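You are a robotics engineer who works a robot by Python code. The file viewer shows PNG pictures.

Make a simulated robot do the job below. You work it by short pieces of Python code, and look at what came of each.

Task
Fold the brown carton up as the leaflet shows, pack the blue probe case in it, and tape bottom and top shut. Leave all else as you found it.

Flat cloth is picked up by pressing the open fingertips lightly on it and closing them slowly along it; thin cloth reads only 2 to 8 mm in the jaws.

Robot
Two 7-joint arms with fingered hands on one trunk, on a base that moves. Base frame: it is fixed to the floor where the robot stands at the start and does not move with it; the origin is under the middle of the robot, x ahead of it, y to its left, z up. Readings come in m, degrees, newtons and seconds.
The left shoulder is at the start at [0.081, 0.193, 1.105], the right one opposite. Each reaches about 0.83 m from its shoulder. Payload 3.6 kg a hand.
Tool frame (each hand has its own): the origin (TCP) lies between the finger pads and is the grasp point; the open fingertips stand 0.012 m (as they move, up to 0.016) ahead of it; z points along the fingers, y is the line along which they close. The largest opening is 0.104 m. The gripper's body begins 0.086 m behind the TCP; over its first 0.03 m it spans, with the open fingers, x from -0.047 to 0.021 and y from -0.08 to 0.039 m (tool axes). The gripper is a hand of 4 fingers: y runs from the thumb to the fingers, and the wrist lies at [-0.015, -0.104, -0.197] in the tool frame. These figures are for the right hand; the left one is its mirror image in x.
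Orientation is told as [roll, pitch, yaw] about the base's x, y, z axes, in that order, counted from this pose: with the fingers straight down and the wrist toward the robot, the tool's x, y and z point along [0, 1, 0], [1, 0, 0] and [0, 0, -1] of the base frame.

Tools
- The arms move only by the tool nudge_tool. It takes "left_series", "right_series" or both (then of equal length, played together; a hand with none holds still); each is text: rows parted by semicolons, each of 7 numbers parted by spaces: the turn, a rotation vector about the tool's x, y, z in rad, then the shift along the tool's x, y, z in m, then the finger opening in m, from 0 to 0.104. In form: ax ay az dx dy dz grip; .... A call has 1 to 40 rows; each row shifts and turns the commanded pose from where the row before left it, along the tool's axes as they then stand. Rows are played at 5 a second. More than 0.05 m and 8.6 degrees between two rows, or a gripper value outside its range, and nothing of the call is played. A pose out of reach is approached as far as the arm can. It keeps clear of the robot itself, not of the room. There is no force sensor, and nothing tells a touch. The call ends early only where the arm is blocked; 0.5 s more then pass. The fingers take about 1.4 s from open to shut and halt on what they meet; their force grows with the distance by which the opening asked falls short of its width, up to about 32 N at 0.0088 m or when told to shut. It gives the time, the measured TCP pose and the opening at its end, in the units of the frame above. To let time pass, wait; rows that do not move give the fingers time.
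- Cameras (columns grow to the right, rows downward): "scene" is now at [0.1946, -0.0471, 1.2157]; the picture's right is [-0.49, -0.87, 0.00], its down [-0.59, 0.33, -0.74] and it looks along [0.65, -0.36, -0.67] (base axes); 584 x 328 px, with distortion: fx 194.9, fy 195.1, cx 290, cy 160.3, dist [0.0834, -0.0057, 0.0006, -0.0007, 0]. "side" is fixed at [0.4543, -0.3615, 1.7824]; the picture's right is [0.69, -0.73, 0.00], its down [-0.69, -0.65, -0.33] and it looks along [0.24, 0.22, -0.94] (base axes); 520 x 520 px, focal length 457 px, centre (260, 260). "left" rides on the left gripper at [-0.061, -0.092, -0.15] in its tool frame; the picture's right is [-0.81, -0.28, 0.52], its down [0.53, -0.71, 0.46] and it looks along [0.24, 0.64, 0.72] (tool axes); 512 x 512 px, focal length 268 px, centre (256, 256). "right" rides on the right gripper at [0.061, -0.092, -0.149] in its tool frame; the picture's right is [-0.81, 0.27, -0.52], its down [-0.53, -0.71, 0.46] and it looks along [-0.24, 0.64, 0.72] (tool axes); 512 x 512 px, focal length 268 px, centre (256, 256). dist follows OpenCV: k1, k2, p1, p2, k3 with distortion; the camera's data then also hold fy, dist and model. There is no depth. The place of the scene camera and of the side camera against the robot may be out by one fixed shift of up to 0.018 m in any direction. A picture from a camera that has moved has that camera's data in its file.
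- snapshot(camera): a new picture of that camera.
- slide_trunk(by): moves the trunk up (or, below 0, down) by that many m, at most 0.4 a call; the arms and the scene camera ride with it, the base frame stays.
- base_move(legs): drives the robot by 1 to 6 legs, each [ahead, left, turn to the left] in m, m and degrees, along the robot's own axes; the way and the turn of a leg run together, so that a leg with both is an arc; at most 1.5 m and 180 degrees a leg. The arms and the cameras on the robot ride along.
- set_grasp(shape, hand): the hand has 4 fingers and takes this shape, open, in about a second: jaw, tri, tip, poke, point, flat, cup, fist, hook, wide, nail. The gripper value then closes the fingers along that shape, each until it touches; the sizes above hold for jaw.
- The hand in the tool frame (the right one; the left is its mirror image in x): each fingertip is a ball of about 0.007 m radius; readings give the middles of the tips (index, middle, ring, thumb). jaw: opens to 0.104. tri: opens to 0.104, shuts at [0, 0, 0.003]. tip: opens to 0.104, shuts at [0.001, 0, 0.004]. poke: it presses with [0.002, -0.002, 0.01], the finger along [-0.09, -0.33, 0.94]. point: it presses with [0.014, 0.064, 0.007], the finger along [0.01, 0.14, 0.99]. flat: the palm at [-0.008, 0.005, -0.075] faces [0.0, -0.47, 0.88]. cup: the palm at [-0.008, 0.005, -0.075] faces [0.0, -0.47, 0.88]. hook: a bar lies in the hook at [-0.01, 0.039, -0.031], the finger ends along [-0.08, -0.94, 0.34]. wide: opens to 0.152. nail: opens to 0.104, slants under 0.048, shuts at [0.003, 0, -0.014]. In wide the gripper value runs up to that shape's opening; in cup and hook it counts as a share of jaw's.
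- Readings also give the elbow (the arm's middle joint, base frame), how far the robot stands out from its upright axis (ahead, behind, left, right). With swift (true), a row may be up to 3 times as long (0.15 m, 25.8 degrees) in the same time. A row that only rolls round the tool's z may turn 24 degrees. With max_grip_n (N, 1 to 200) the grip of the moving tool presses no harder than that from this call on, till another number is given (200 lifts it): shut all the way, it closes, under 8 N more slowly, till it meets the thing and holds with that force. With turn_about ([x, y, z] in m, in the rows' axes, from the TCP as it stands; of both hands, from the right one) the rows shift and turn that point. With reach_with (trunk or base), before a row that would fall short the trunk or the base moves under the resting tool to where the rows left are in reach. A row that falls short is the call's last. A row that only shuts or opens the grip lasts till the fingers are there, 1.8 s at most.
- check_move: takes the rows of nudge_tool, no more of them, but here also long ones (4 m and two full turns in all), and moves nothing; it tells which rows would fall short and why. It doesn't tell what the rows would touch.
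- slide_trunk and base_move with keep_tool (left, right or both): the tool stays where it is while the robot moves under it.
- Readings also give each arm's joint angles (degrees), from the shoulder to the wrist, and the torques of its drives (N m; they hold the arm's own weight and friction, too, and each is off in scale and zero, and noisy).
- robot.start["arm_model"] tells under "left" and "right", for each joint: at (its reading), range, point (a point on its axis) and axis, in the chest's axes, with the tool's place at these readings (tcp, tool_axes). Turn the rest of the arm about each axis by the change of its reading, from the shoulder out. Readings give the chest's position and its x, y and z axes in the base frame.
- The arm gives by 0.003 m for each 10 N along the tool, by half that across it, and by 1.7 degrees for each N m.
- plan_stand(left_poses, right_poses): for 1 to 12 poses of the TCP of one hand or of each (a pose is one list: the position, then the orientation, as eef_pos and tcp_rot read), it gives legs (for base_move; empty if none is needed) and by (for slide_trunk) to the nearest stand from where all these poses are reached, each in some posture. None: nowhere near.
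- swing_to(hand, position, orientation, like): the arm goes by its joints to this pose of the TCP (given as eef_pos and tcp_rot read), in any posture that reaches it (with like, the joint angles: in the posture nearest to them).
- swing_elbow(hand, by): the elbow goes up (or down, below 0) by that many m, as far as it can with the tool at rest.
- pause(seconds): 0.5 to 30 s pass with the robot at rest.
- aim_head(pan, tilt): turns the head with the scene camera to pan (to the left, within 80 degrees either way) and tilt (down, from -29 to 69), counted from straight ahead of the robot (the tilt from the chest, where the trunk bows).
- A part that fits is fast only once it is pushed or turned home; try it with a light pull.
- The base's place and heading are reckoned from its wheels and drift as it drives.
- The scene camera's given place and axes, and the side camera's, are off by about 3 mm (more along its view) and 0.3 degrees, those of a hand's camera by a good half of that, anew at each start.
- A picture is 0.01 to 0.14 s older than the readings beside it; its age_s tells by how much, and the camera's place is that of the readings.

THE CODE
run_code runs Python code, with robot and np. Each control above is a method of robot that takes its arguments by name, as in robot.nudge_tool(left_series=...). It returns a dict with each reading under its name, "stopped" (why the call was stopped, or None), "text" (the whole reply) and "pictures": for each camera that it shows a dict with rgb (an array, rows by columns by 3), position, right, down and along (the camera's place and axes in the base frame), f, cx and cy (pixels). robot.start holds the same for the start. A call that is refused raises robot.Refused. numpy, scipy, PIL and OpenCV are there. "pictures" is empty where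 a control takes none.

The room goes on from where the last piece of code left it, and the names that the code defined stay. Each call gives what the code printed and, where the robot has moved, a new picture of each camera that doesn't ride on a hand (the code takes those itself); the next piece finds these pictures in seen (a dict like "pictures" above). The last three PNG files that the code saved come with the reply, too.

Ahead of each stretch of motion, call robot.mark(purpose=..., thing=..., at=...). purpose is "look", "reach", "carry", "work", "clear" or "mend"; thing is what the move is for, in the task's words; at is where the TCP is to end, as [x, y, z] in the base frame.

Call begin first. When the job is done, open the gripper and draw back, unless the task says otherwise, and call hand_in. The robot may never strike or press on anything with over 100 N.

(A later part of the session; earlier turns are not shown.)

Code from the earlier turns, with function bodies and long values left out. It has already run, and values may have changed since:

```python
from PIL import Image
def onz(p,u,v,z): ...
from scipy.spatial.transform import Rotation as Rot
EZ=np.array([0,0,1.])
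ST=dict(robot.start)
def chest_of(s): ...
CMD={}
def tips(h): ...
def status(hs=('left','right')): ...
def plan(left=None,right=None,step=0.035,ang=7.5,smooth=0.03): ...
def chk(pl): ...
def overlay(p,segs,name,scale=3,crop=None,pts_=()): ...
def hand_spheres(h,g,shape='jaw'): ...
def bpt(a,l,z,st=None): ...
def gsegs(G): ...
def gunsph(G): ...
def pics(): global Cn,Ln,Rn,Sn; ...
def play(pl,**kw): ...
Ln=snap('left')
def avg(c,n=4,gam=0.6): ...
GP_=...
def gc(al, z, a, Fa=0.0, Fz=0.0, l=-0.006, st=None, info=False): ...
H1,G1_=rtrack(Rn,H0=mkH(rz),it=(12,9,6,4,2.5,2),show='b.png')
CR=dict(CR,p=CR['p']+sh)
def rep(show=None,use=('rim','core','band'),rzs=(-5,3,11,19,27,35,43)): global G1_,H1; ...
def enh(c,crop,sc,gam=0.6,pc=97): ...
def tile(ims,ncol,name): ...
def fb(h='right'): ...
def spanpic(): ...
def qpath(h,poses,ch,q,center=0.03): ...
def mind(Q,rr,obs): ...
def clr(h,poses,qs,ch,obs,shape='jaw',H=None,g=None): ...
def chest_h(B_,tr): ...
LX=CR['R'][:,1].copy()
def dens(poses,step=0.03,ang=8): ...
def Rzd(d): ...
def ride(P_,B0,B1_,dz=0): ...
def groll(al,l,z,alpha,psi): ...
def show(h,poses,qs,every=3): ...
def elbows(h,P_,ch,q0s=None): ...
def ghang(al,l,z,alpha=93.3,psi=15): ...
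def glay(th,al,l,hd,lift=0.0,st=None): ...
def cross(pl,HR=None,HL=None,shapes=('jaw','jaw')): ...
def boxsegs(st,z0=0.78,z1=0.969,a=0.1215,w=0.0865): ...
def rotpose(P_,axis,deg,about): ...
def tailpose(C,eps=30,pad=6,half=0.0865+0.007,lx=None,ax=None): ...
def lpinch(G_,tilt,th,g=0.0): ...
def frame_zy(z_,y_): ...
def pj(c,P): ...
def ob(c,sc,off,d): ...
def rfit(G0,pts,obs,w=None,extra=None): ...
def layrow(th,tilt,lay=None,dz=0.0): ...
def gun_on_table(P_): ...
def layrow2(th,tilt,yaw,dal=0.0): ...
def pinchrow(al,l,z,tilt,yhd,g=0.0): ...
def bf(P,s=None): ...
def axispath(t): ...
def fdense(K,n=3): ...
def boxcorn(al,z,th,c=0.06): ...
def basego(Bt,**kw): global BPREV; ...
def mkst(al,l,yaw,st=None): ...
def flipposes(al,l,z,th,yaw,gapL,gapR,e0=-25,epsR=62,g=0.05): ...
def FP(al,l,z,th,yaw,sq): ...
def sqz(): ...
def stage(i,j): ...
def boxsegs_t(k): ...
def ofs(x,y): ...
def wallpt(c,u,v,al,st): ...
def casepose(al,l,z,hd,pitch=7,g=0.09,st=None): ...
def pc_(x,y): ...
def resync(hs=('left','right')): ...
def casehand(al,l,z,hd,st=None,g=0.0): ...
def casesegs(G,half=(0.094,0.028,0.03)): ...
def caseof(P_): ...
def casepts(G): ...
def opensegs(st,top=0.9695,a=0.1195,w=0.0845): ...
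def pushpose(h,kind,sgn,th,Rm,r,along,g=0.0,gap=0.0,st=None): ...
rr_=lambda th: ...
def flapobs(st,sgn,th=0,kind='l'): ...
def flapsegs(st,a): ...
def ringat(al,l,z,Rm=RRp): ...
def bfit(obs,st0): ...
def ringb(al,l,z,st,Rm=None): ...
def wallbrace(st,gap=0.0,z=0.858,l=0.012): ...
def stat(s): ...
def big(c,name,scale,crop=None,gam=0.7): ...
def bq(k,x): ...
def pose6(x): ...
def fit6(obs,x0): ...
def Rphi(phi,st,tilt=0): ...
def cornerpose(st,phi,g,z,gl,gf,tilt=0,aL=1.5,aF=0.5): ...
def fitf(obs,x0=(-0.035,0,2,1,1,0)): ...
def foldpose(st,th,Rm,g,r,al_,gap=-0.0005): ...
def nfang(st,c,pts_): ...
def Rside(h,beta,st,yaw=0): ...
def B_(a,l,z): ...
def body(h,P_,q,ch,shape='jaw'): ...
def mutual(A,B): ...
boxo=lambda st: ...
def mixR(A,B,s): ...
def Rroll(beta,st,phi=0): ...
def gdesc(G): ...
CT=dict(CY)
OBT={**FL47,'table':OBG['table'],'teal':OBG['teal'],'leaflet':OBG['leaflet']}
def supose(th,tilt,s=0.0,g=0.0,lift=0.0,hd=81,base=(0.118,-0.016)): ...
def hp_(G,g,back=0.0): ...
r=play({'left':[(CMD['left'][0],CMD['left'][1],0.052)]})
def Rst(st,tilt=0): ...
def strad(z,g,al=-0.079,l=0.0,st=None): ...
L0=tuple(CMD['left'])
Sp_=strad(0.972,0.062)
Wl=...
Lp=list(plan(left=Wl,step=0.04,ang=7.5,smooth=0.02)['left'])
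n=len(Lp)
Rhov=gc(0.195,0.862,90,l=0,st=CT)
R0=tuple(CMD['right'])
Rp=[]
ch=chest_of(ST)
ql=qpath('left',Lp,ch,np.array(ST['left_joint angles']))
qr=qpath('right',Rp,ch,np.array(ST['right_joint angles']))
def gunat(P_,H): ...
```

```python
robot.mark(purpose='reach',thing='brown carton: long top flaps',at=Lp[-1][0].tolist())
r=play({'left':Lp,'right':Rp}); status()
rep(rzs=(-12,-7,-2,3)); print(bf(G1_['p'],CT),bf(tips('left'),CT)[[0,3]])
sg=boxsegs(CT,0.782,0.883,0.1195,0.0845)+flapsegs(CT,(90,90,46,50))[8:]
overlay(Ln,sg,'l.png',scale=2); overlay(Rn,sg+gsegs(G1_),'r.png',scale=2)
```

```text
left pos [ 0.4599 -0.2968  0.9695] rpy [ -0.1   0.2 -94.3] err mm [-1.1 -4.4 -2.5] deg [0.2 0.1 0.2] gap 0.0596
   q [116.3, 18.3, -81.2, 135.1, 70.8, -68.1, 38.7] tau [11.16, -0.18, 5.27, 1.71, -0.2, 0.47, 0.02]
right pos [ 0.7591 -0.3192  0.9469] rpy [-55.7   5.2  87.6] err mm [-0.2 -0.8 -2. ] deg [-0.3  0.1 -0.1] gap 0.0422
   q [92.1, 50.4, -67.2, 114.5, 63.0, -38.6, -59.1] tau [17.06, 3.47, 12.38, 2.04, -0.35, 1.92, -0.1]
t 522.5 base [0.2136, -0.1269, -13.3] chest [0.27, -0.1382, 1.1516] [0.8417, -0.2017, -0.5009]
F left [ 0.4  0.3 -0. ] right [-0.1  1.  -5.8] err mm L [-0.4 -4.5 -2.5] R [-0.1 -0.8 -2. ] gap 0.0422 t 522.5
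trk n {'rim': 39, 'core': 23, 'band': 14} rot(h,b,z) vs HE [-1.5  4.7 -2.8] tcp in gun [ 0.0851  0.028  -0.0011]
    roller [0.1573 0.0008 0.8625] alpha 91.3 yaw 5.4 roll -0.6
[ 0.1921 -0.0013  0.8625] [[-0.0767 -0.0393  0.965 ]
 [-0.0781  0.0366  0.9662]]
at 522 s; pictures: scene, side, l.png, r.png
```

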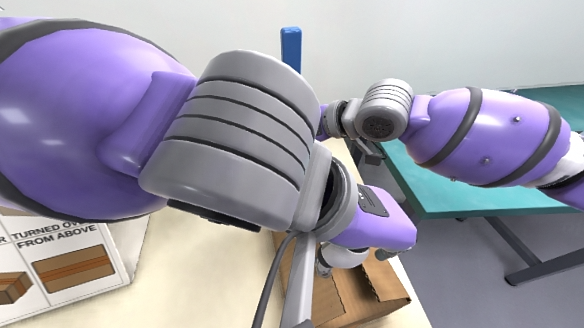

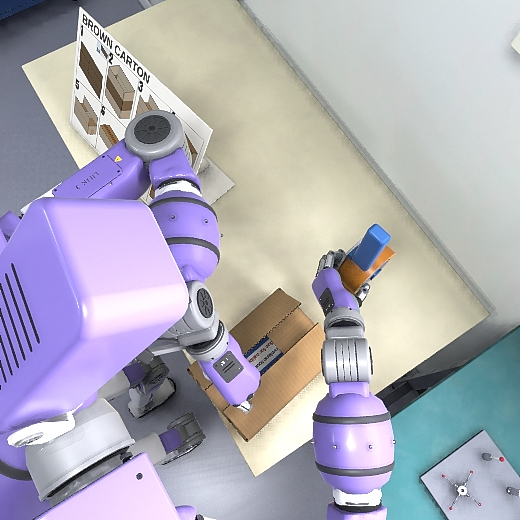

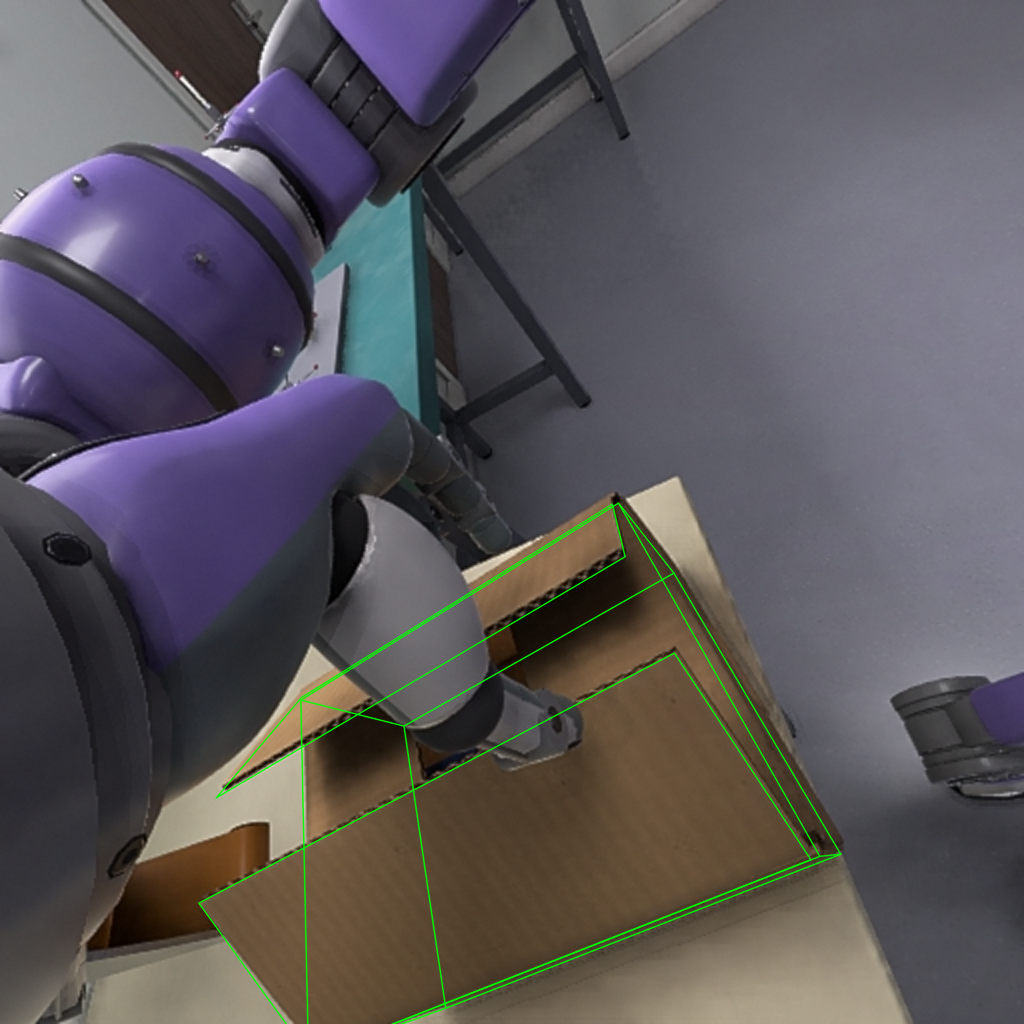

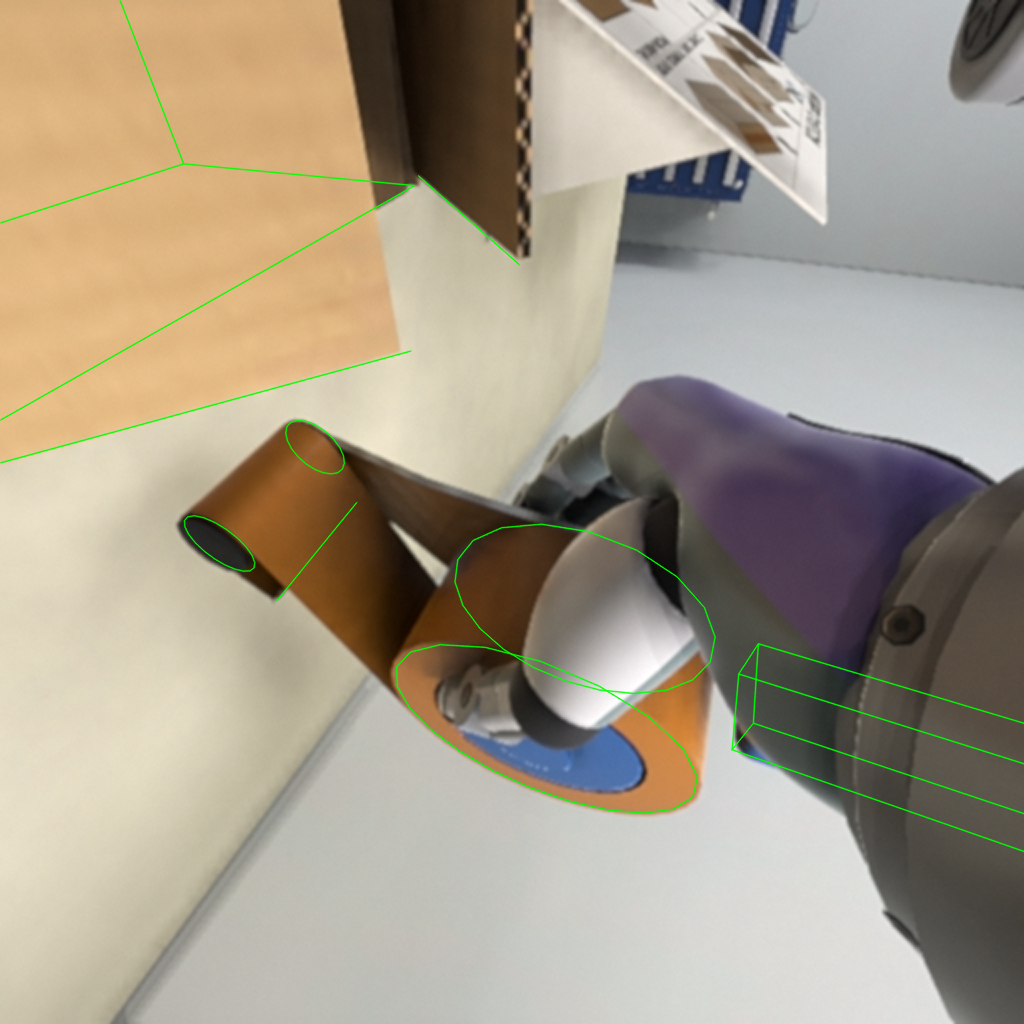

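```python
GP_['d0']=-3.8
Ld=[strad(z,g,l=0.001) for z,g in ((0.952,0.062),(0.936,0.059),(0.92,0.054),(0.906,0.05),(0.895,0.047),(0.887,0.046))]
robot.mark(purpose='work',thing='brown carton: long top flaps',at=Ld[-1][0].tolist())
r=play({'left':Ld}); status(('left',))
rep(rzs=(-7,-2,3)); print(bf(G1_['p'],CT),bf(tips('left'),CT)[[0,3]])
sg=boxsegs(CT,0.782,0.883,0.1195,0.0845)+flapsegs(CT,(90,90,90,90))[8:]
overlay(Ln,sg,'l.png',scale=2); overlay(Rn,sg+gsegs(G1_),'r.png',scale=2)
```

```text
left pos [ 0.4591 -0.2938  0.8947] rpy [ -0.2   0.1 -94.4] err mm [-2.  -2.4  7.7] deg [0.1 0.2 0.1] gap 0.0379
   q [106.6, 19.8, -90.3, 134.6, 56.4, -64.7, 37.1] tau [7.47, 0.12, -2.52, 0.7, 0.26, -1.16, -0.22]
t 524.2 base [0.2136, -0.1269, -13.3] chest [0.2687, -0.1368, 1.1519] [0.842, -0.2021, -0.5001]
F left [-0.7  3.9 23.2] right [-0.9  0.6 -4.9] err mm L [-1.6 -2.7  7.7] R [ 0.6  0.7 -1.8] gap 0.042 t 524.2
trk n {'rim': 39, 'core': 23, 'band': 14} rot(h,b,z) vs HE [-0.2  3.  -2.9] tcp in gun [0.0845 0.029  0.0002]
    roller [ 0.1575 -0.0022  0.8634] alpha 91.1 yaw 6.8 roll -2.2
[ 0.192  -0.0043  0.8634] [[-0.0791 -0.0194  0.8926]
 [-0.0807  0.0255  0.8926]]
at 524 s; pictures: scene, side, l.png, r.png
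```

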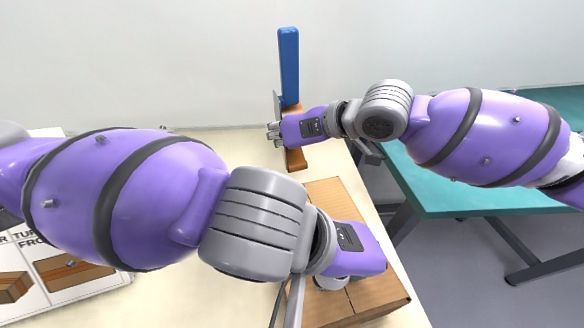

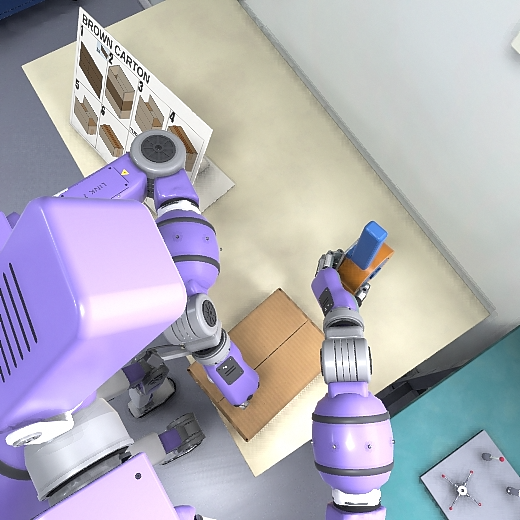

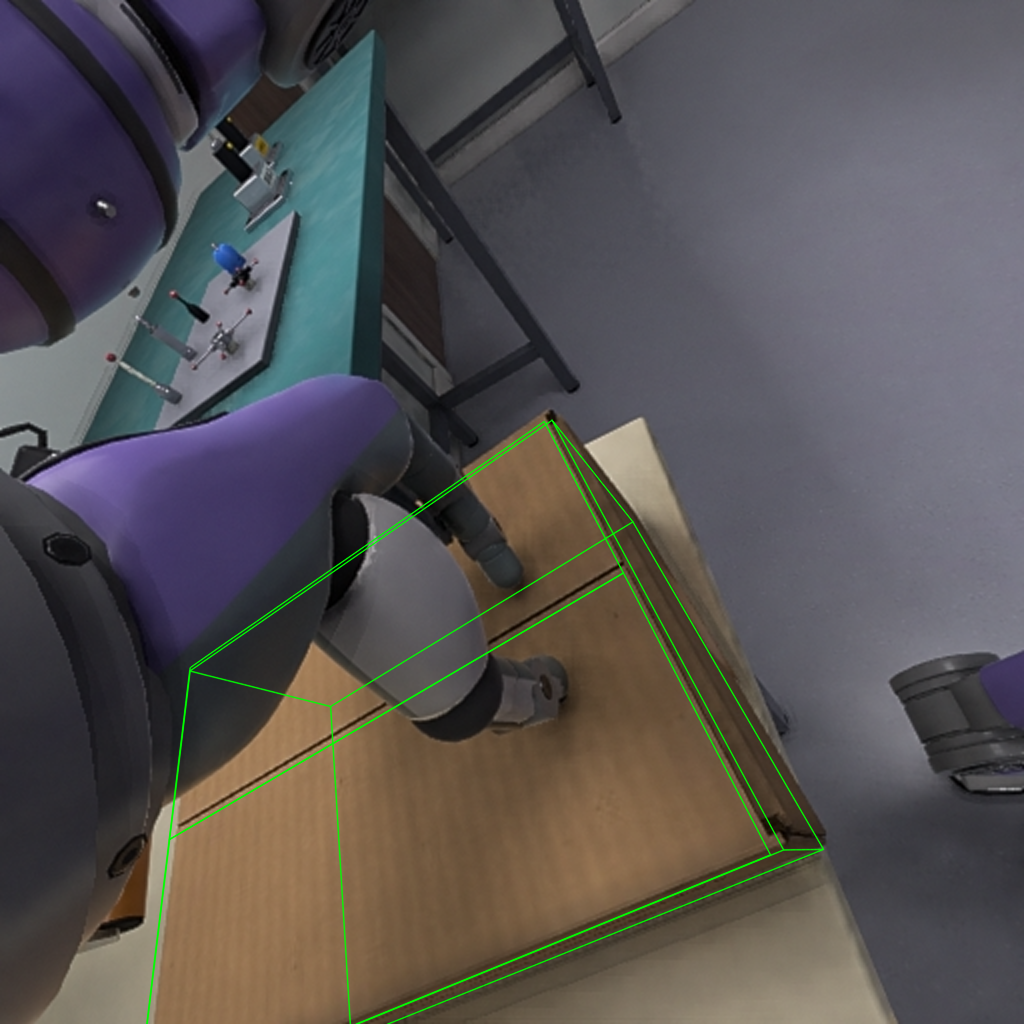

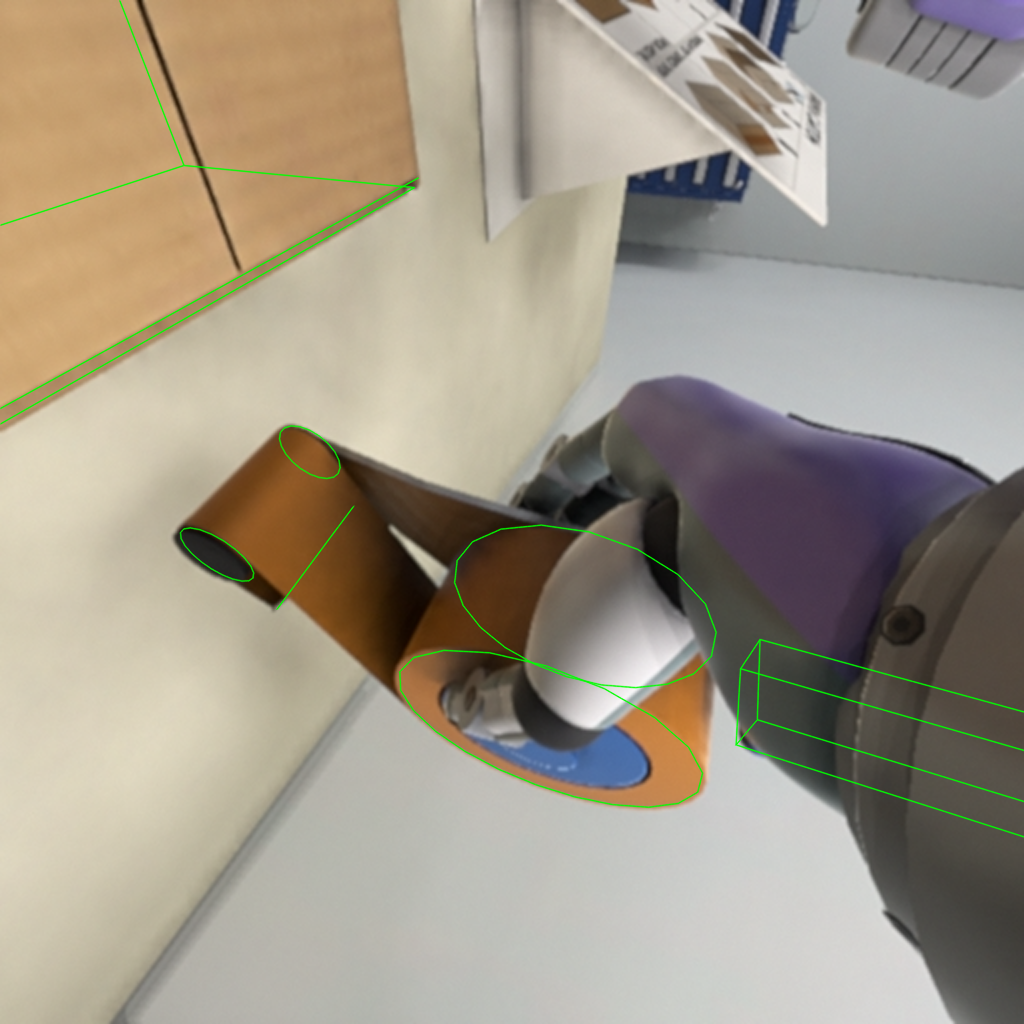

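```python
f=lambda c,x,y,z:bf(onz(c,(x+0.5)/2-0.5,(y+0.5)/2-0.5,z),CT)
print('R seam far',f(Rn,241,271,0.884),'seam',f(Rn,142,0,0.884),'corner',f(Rn,418,186,0.883),'far edge',f(Rn,0,430,0.883),f(Rn,240,290,0.883))
print('L seam near',f(Ln,622,566,0.884),'far',f(Ln,179,825,0.884),'nr',f(Ln,550,412,0.883),'nl',f(Ln,782,830,0.883))
print(np.round((tips('right')-G1_['p'])@G1_['R'],4))
Image.fromarray(spanpic()).save('t.png')
```

```text
R seam far [0.116  0.0004 0.884 ] seam [0.0709 0.0006 0.884 ] corner [0.1196 0.0869 0.883 ] far edge [ 0.1203 -0.0584  0.883 ] [ 0.12  -0.001  0.883]
L seam near [-0.117  -0.0032  0.884 ] far [ 0.1124 -0.0045  0.884 ] nr [-0.1204 -0.0897  0.883 ] nl [-0.1214  0.0809  0.883 ]
[[ 0.0761  0.0285  0.0316]
 [ 0.091   0.0362  0.0333]
 [ 0.1058  0.0433  0.0333]
 [ 0.0849  0.0318 -0.0295]]
at 524 s; pictures: t.png
```

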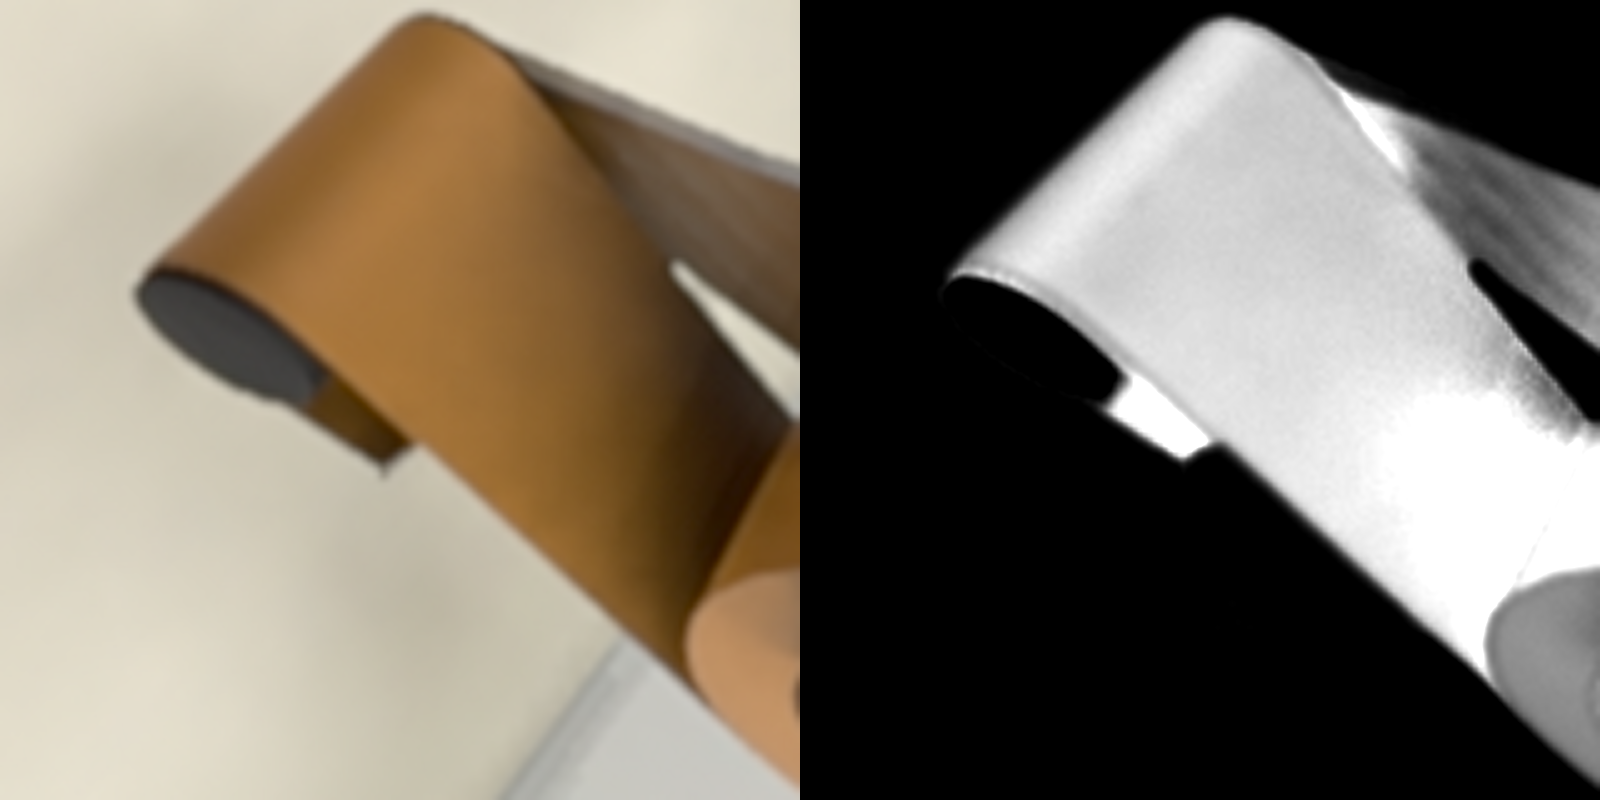

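```python
GP_.update(piv=np.array([0.0848,0.0287,-0.0003]),rh=-0.8,rb=3.8)
def G_c(al,z,a,Fa=0.0,Fz=0.0,l=0.0005,info=False): return gc(al,z,a,Fa,Fz,l=l,st=CT,info=info)
K=[(0.179,0.854,97),(0.166,0.844,104),(0.155,0.836,111),(0.146,0.830,118),(0.138,0.826,124),(0.1332,0.826,126,3),(0.1332,0.826,126,7)]
Rp=[G_c(*k) for k in K]; G_c(*K[-1],info=True)
qr=qpath('right',Rp,chest_of(ST),np.array(ST['right_joint angles'])); print(clr('right',Rp,qr,chest_of(ST),{'box':boxo(CT),'table':OBT['table'],'teal':OBT['teal']},H=H1,g=0.05),min(q[2] for q in qr))
fR0=fb('right'); fL0=fb('left')
if chk({'right':Rp}):
    robot.mark(purpose='work',thing='tape on the carton top: far end wall',at=Rp[-1][0].tolist())
    r=play({'right':Rp})
    rep(rzs=(-12,-7,-2,3),use=('rim','core')); print(bf(G1_['p'],CT),fb('right')-fR0,fb('left')-fL0)
    overlay(Rn,sg+gsegs(G1_),'r.png',scale=2)
```

```text
M -0.19 de -7.1
{('hand', 'box'): (0.058, 5), ('gun', 'box'): (-0.009, 6), ('gun', 'table'): (0.034, 4)} 30.465489436873185
check 7 rows: every row is in reach
right fingertips at the last pose, as now bent (base frame): [[0.737, -0.286, 0.87], [0.753, -0.287, 0.876], [0.767, -0.287, 0.883], [0.741, -0.348, 0.876]]
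F left [-0.5  2.7 21.7] right [ 7.2  1.  -4.2] err mm L [-1.8 -3.   8.1] R [ 3.9 -1.9 -1.3] gap 0.0413 t 526.1
Traceback (most recent call last):
  File "code426", line 10, in <module>
    rep(rzs=(-12,-7,-2,3),use=('rim','core')); print(bf(G1_['p'],CT),fb('right')-fR0,fb('left')-fL0)
    ~~~^^^^^^^^^^^^^^^^^^^^^^^^^^^^^^^^^^^^^^
  File "code276", line 15, in rep
    H1,G1_=rbest(Rn,rzs,use,show)
           ~~~~~^^^^^^^^^^^^^^^^^
  File "code276", line 8, in rbest
    d=eval(b.getvalue().split('trk n ')[1].split('}')[0]+'}');sc=d['rim']+d['core']+2*d['band']
                                                                                      ~^^^^^^^^
KeyError: 'band'
at 526 s; pictures: scene, side
```

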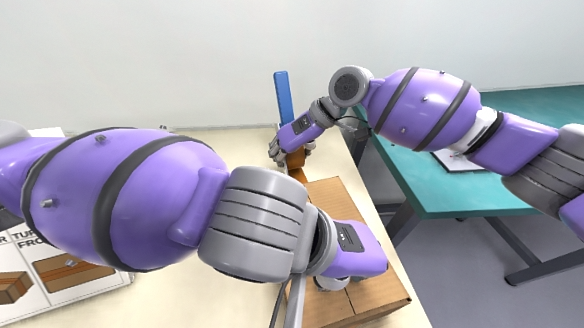

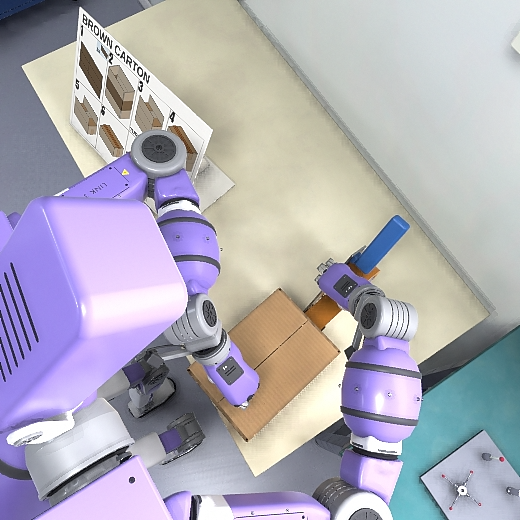

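```python
rep(rzs=(-12,-7,-2,3)); print(bf(G1_['p'],CT),fb('right')-fR0,fb('left')-fL0)
overlay(Rn,sg+gsegs(G1_),'r.png',scale=2)
```

```text
F left [-0.5  2.7 21.7] right [ 7.2  1.  -4.2] err mm L [-1.8 -3.   8.1] R [ 3.9 -1.9 -1.3] gap 0.0413 t 526.1
trk n {'rim': 39, 'core': 24, 'band': 14} rot(h,b,z) vs HE [-0.7  2.8 -9. ] tcp in gun [0.0844 0.0283 0.0006]
    roller [ 0.1014 -0.0071  0.8233] alpha 123.5 yaw 5.6 roll -0.9
[ 0.1358 -0.0042  0.8233] [8.1 0.4 0.7] [ 0.2 -1.2 -1.5]
at 526 s; pictures: r.png
```

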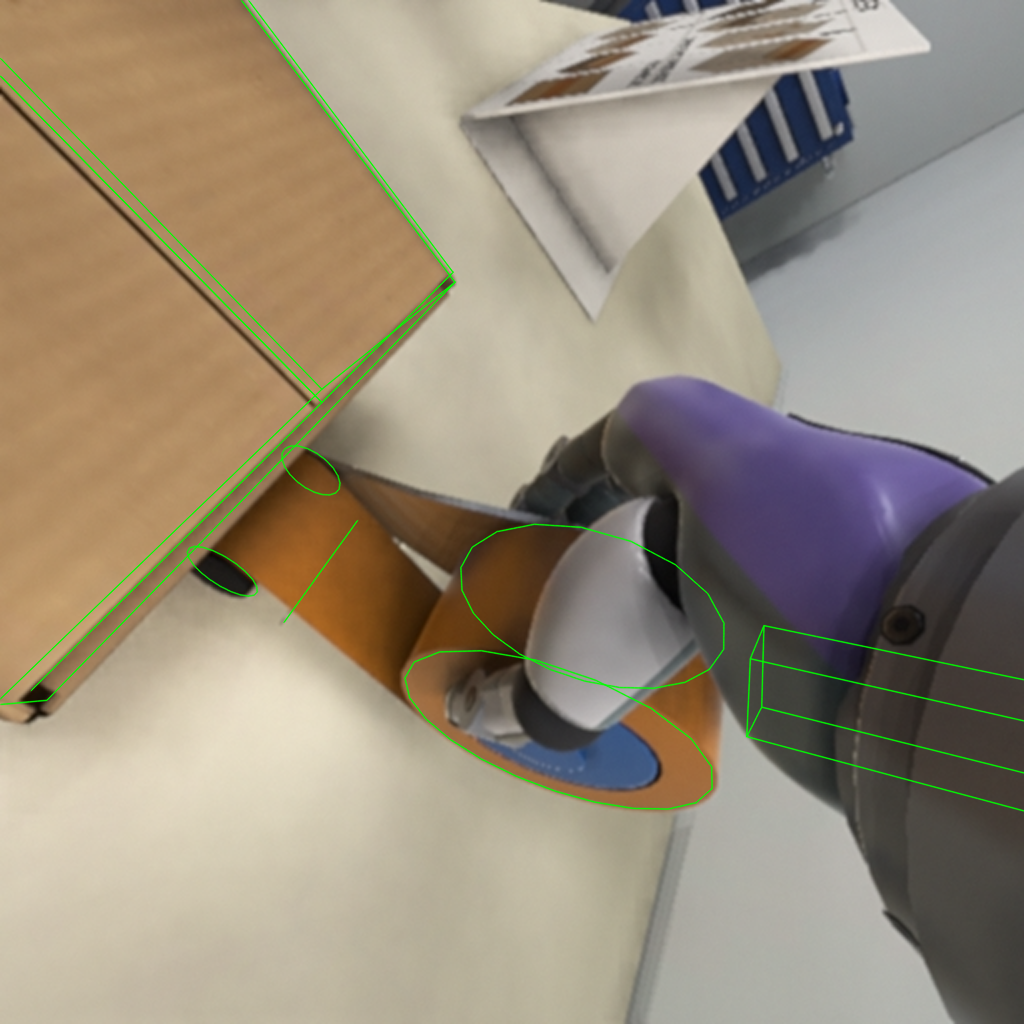

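```python
t0=spanpic()
K=[(0.1332,z,126,6.5) for z in (0.834,0.843,0.852,0.861,0.870)]
Rp=[G_c(*k) for k in K]
robot.mark(purpose='work',thing='tape on the carton top: far end wall',at=Rp[-1][0].tolist())
r=play({'right':Rp})
rep(rzs=(-17,-12,-7,-2)); print(bf(G1_['p'],CT),fb('right')-fR0,fb('left')-fL0)
overlay(Rn,gsegs(G1_),'r.png',scale=2); tile([t0[:,:800],spanpic()[:,:800]],2,'t.png')
```

```text
F left [-0.7  3.  22.8] right [ 5.9  0.9 -5.8] err mm L [-1.8 -3.   8.1] R [ 3.  -1.4 -1.2] gap 0.0415 t 527.6
trk n {'rim': 39, 'core': 24, 'band': 14} rot(h,b,z) vs HE [ -0.7   3.3 -10. ] tcp in gun [ 0.0856  0.029  -0.0007]
    roller [ 0.1004 -0.0046  0.8652] alpha 122.3 yaw 5.3 roll -0.5
[ 0.135  -0.0016  0.8652] [ 6.8  0.3 -0.9] [ 0.  -0.9 -0.4]
at 528 s; pictures: scene, side, r.png, t.png
```

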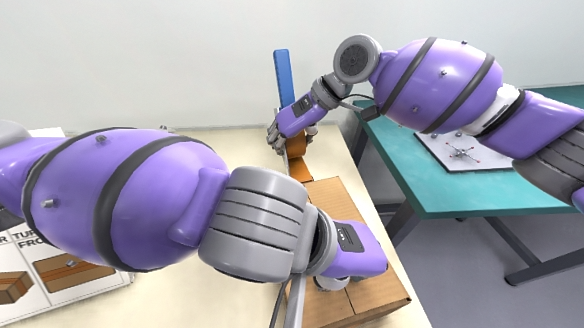

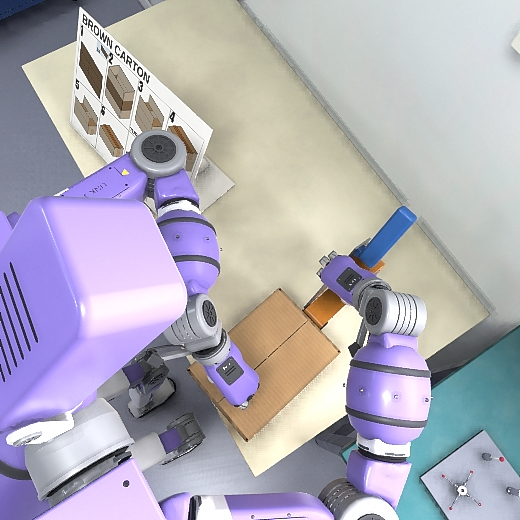

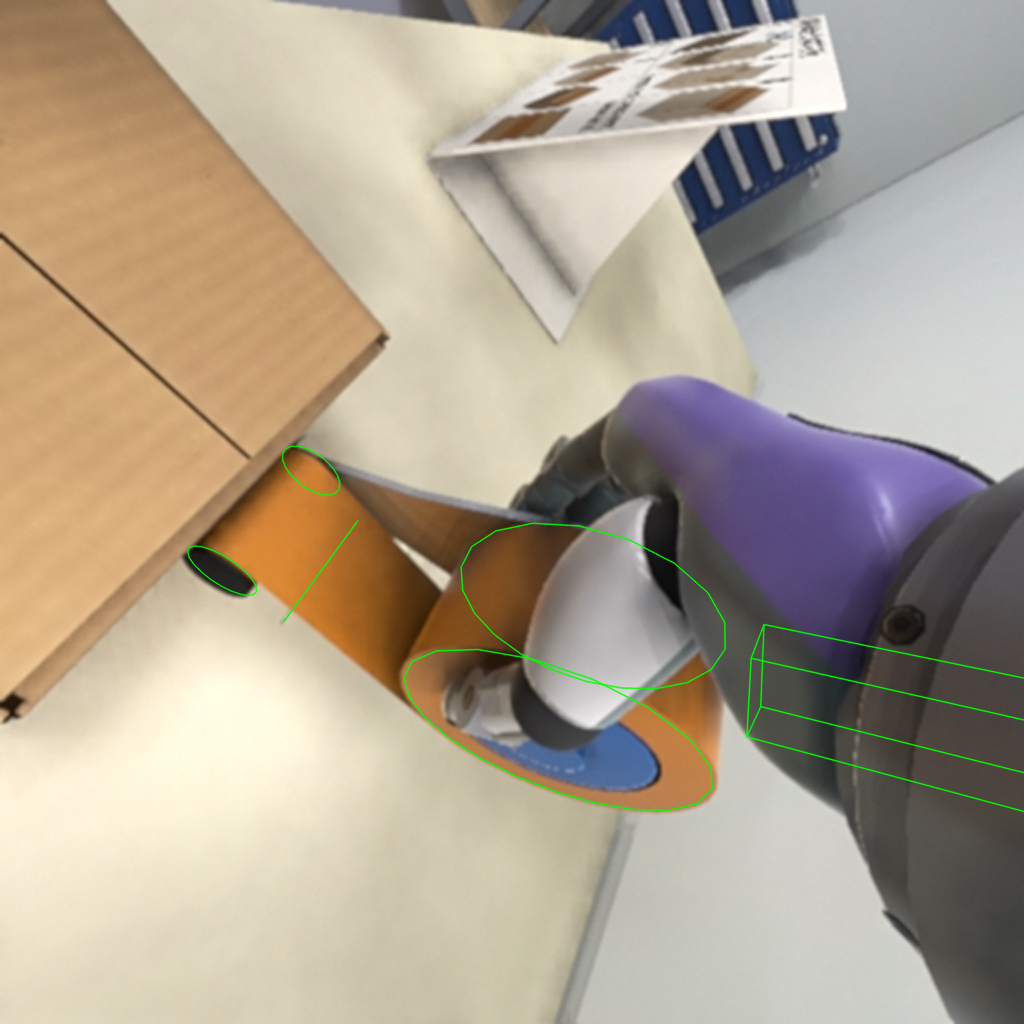

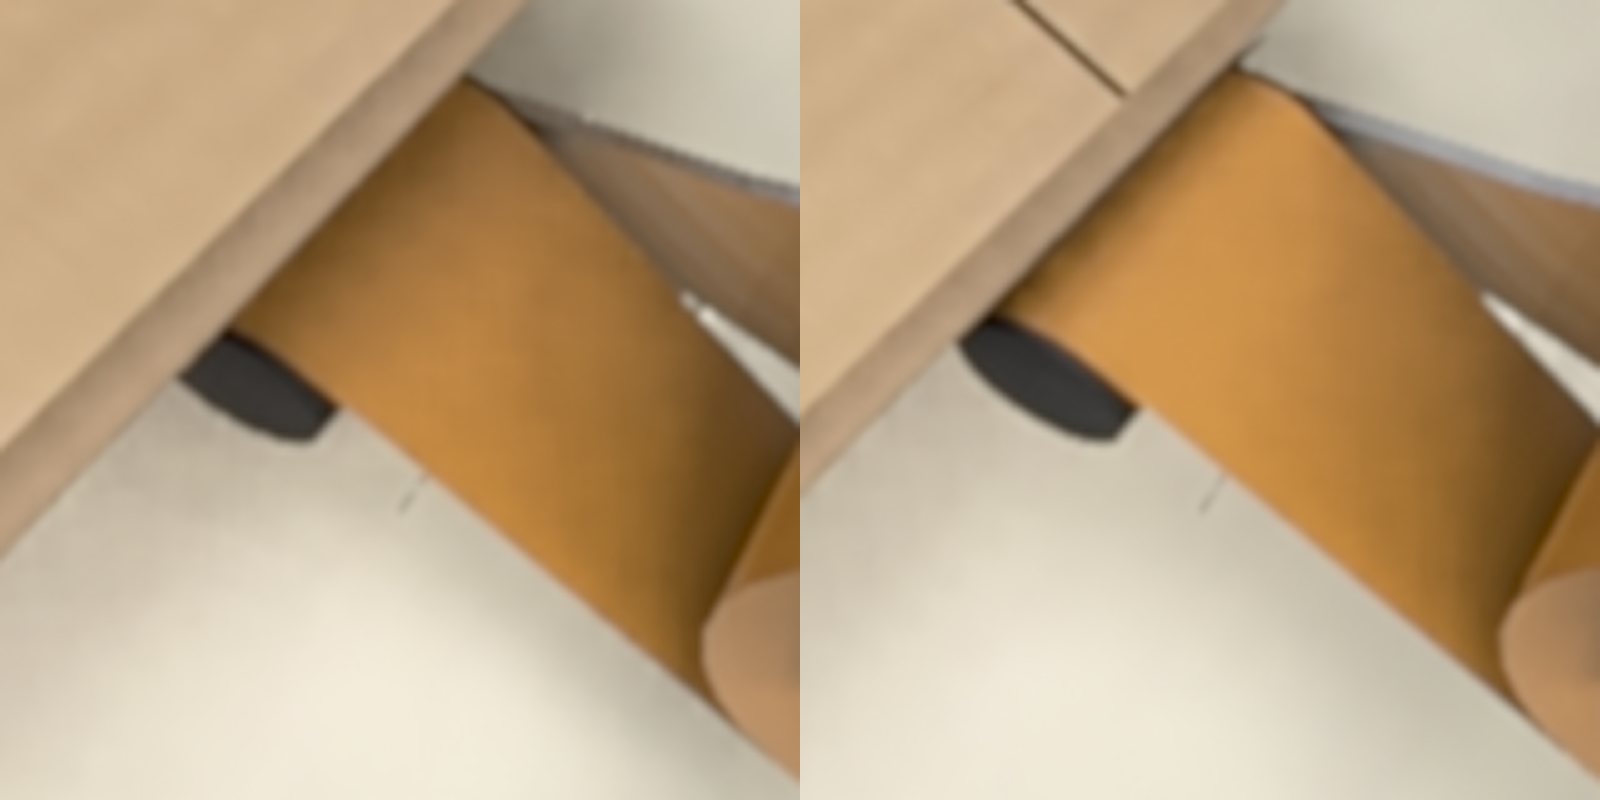

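```python
GP_['d0']=-5.5
print(bf(G_c(0.135,0.8652,122.3,6.8,-1,info=True)[0]),bf(CMD['right'][0]))
K=[(0.135,0.874,122,6,-1),(0.135,0.881,121,3.5,-1),(0.1345,0.889,115,0.5,-1),(0.130,0.896,108,0.5,-0.7),(0.123,0.8995,101,1,0),(0.117,0.8995,94,1,1),(0.114,0.8975,89,1,4.5),(0.108,0.8975,86,1,6)]
Rp=[G_c(*k) for k in K]
ch=chest_of(ST); qr=qpath('right',Rp,ch,np.array(ST['right_joint angles'])); A=body('left',tuple(CMD['left']),np.array(ST['left_joint angles']),ch,'tip')
print([(int(q[2]),round(mutual(A,body('right',(P_[0],P_[1],0.05),q[0],ch)),3)) for P_,q in zip(Rp,qr)])
if chk({'right':Rp}):
    robot.mark(purpose='work',thing='tape on the carton top: far edge',at=Rp[-1][0].tolist())
    r=play({'right':Rp})
    rep(rzs=(-12,-7,-2,3)); print(bf(G1_['p'],CT),fb('right')-fR0,fb('left')-fL0); status()
    overlay(Rn,gsegs(G1_),'r.png',scale=2); big(Ln,'l.png',2)
```

```text
M -0.29 de -10.6
[0.1658 0.003  0.9234] [0.1676 0.0031 0.9231]
[(44, 0.144), (46, 0.147), (38, 0.129), (29, 0.112), (21, 0.093), (13, 0.074), (8, 0.06), (5, 0.054)]
check 8 rows: every row is in reach
right fingertips at the last pose, as now bent (base frame): [[0.67, -0.281, 0.971], [0.677, -0.28, 0.986], [0.683, -0.28, 1.002], [0.668, -0.342, 0.981]]
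Traceback (most recent call last):
  File "code429", line 9, in <module>
    r=play({'right':Rp})
  File "code150", line 4, in play
    r=robot.nudge_tool(**{h+'_series':rows_for(h,v[i:i+40]) for h,v in pl.items()},**kw)
Refused: row 3 steps farther than a row can; nothing moved
at 528 s; pictures: scene, side
```

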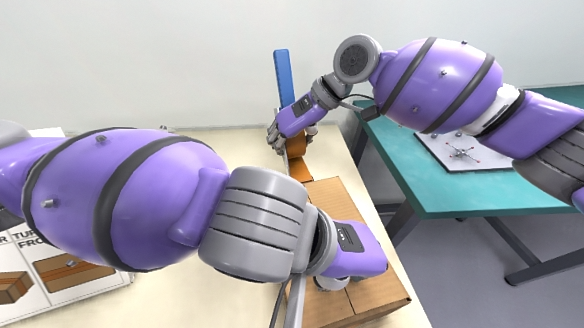

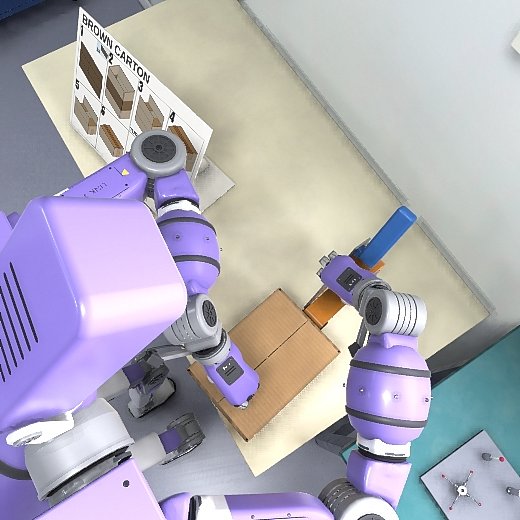

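```python
K=[(0.1365,0.874,122,6,-1),(0.1365,0.881,120,3.5,-1),(0.136,0.888,116,0.8,-1),(0.132,0.8945,110,0.5,-0.7),(0.126,0.8985,104,0.8,0),(0.121,0.8998,98,1,0),(0.117,0.8992,93,1,1.5),(0.114,0.8975,89,1,4.5),(0.109,0.8975,86.5,1,6)]
Rp=[G_c(*k) for k in K]
def maxrow(h,P):
    Q=[tuple(CMD[h])]+list(P); return max(np.degrees(np.linalg.norm(Rot.from_matrix(a[1].T@b[1]).as_rotvec())) for a,b in zip(Q,Q[1:])),max(np.linalg.norm(a[0]-b[0]) for a,b in zip(Q,Q[1:]))
print(maxrow('right',Rp))
robot.mark(purpose='work',thing='tape on the carton top: far edge',at=Rp[-1][0].tolist())
r=play({'right':Rp})
rep(rzs=(-12,-7,-2,3)); print(bf(G1_['p'],CT),fb('right')-fR0,fb('left')-fL0); status()
overlay(Rn,gsegs(G1_),'r.png',scale=2); big(Ln,'l.png',2)
```

```text
(np.float64(6.571788418814599), np.float64(0.01665237380880126))
F left [-0.1  3.6 23.4] right [-2.3 -0.4 -4.6] err mm L [-2.  -2.9  8.1] R [ 1.7 -2.3 -2.3] gap 0.041 t 530.4
trk n {'rim': 38, 'core': 35, 'band': 14} rot(h,b,z) vs HE [-3.   4.7  8.2] tcp in gun [ 0.0849  0.0283 -0.0017]
    roller [ 0.0566 -0.0053  0.9003] alpha 98.7 yaw 2.5 roll 0.2
[0.0913 0.0015 0.9003] [-1.4 -1.   0.3] [ 0.6 -0.3  0.2]
left pos [ 0.4586 -0.294   0.8951] rpy [ -0.2   0.1 -94.5] err mm [-2.5 -2.6  8.1] deg [ 0.1  0.2 -0. ] gap 0.0379
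   q [106.6, 19.7, -90.3, 134.6, 56.5, -64.7, 37.1] tau [6.75, -0.27, -2.42, 0.74, 0.44, -1.18, -0.2]
right pos [ 0.6691 -0.3131  0.98  ] rpy [-59.4   4.2  86.4] err mm [ 1.3 -2.5 -2.3] deg [-0.4  0.2  0.2] gap 0.041
   q [88.2, 63.0, -64.2, 137.5, 48.7, -40.3, -40.6] tau [12.46, 3.64, 10.55, 1.22, -0.95, 1.6, -0.11]
t 530.4 base [0.2136, -0.1269, -13.3] chest [0.2702, -0.1377, 1.152] [0.8421, -0.2021, -0.5001]
at 530 s; pictures: scene, side, r.png, l.png
```

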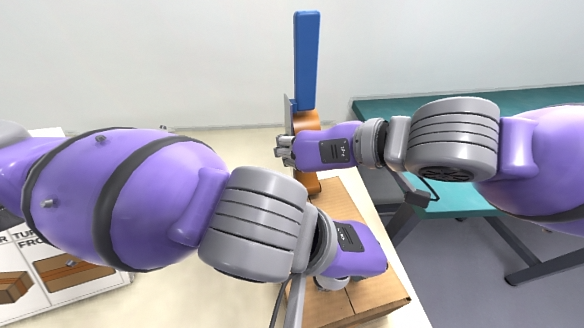

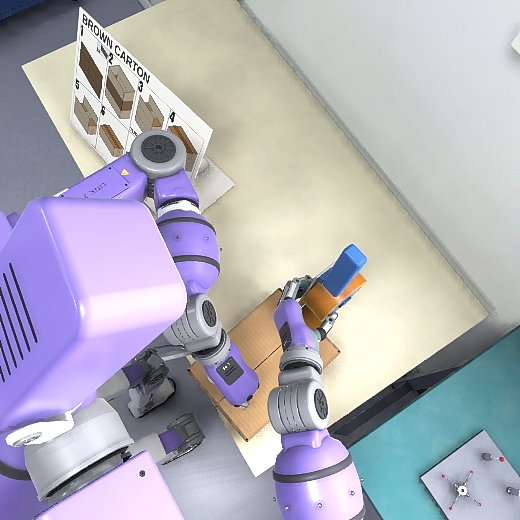

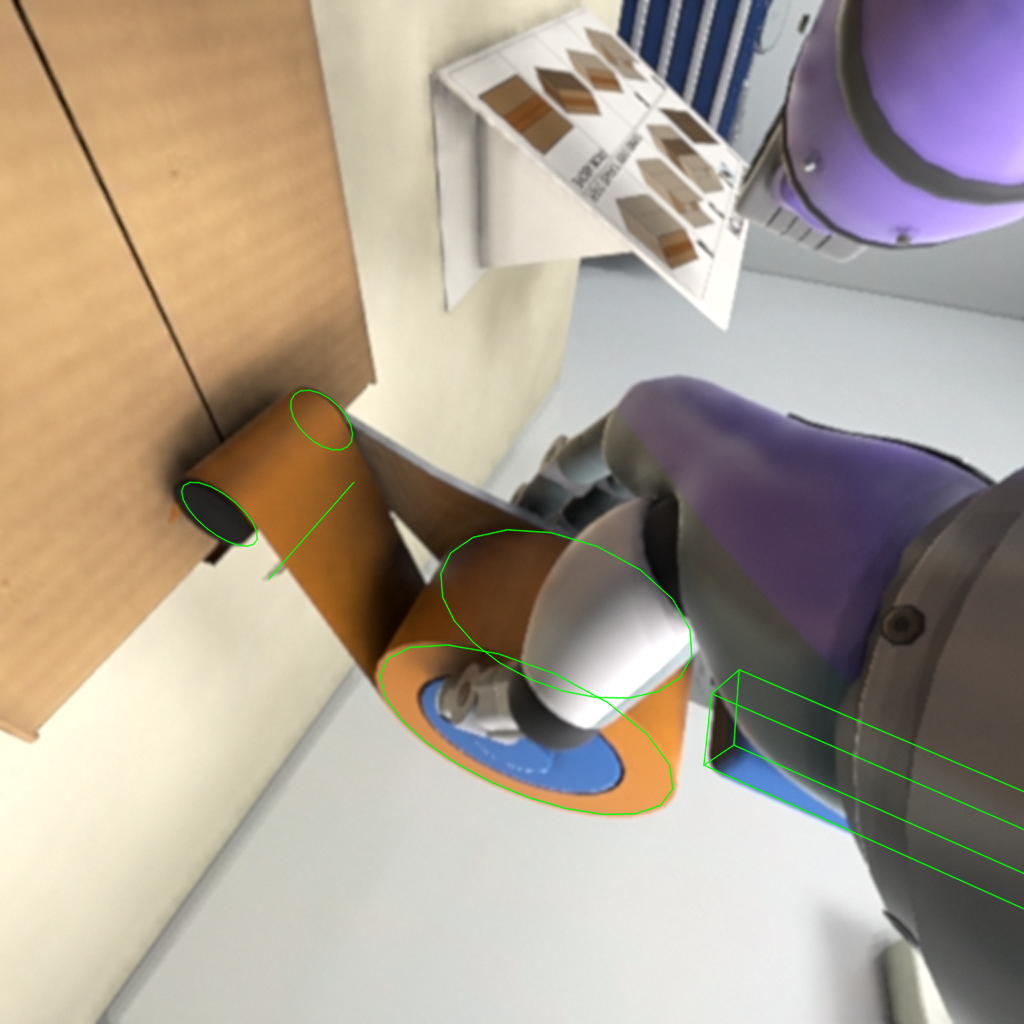

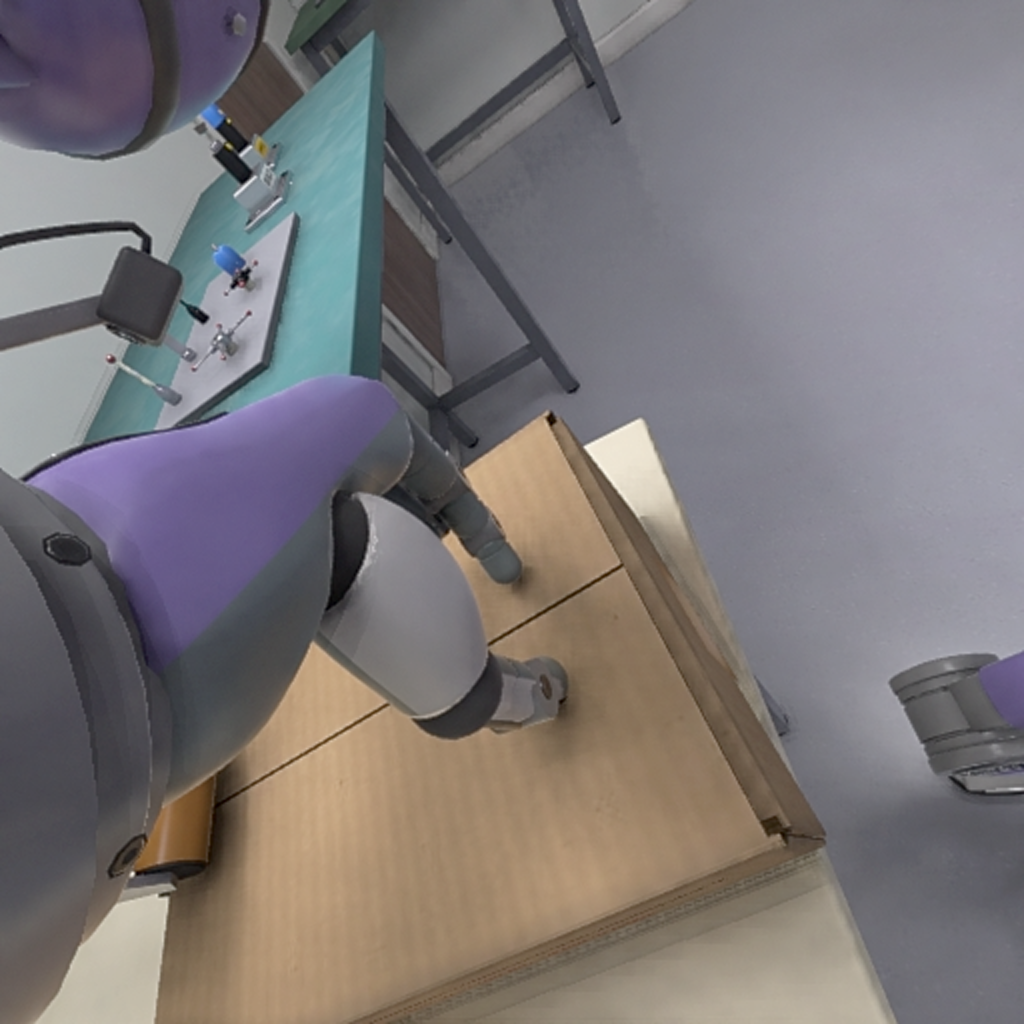

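```python
A_=avg('right',8,1.0)
tile([enh(A_,(50,200,170,320),7,0.7,90),enh(avg('side',6,1.0),(280,285,360,365),10,0.8,99)],2,'t.png')
f=lambda c,x,y,z:bf(onz(c,(x+0.5)/2-0.5,(y+0.5)/2-0.5,z),CT)
for z in (0.885,0.888): print(z,'speck',f(Rn,173,515,z),'dark',f(Rn,210,560,z),'corner',f(Rn,375,382,z),f(Rn,36,738,z),'seam',f(Rn,220,438,z),f(Rn,18,0,z))
```

```text
0.885 speck [ 0.093  -0.0266  0.885 ] dark [ 0.1175 -0.0244  0.885 ] corner [0.1157 0.0832 0.885 ] [ 0.116  -0.0861  0.885 ] seam [ 0.0832 -0.0015  0.885 ] [-0.0149 -0.0006  0.885 ]
0.888 speck [ 0.0901 -0.0281  0.888 ] dark [ 0.114 -0.026  0.888] corner [0.1123 0.079  0.888 ] [ 0.1126 -0.0863  0.888 ] seam [ 0.0806 -0.0037  0.888 ] [-0.0152 -0.0028  0.888 ]
at 530 s; pictures: t.png
```

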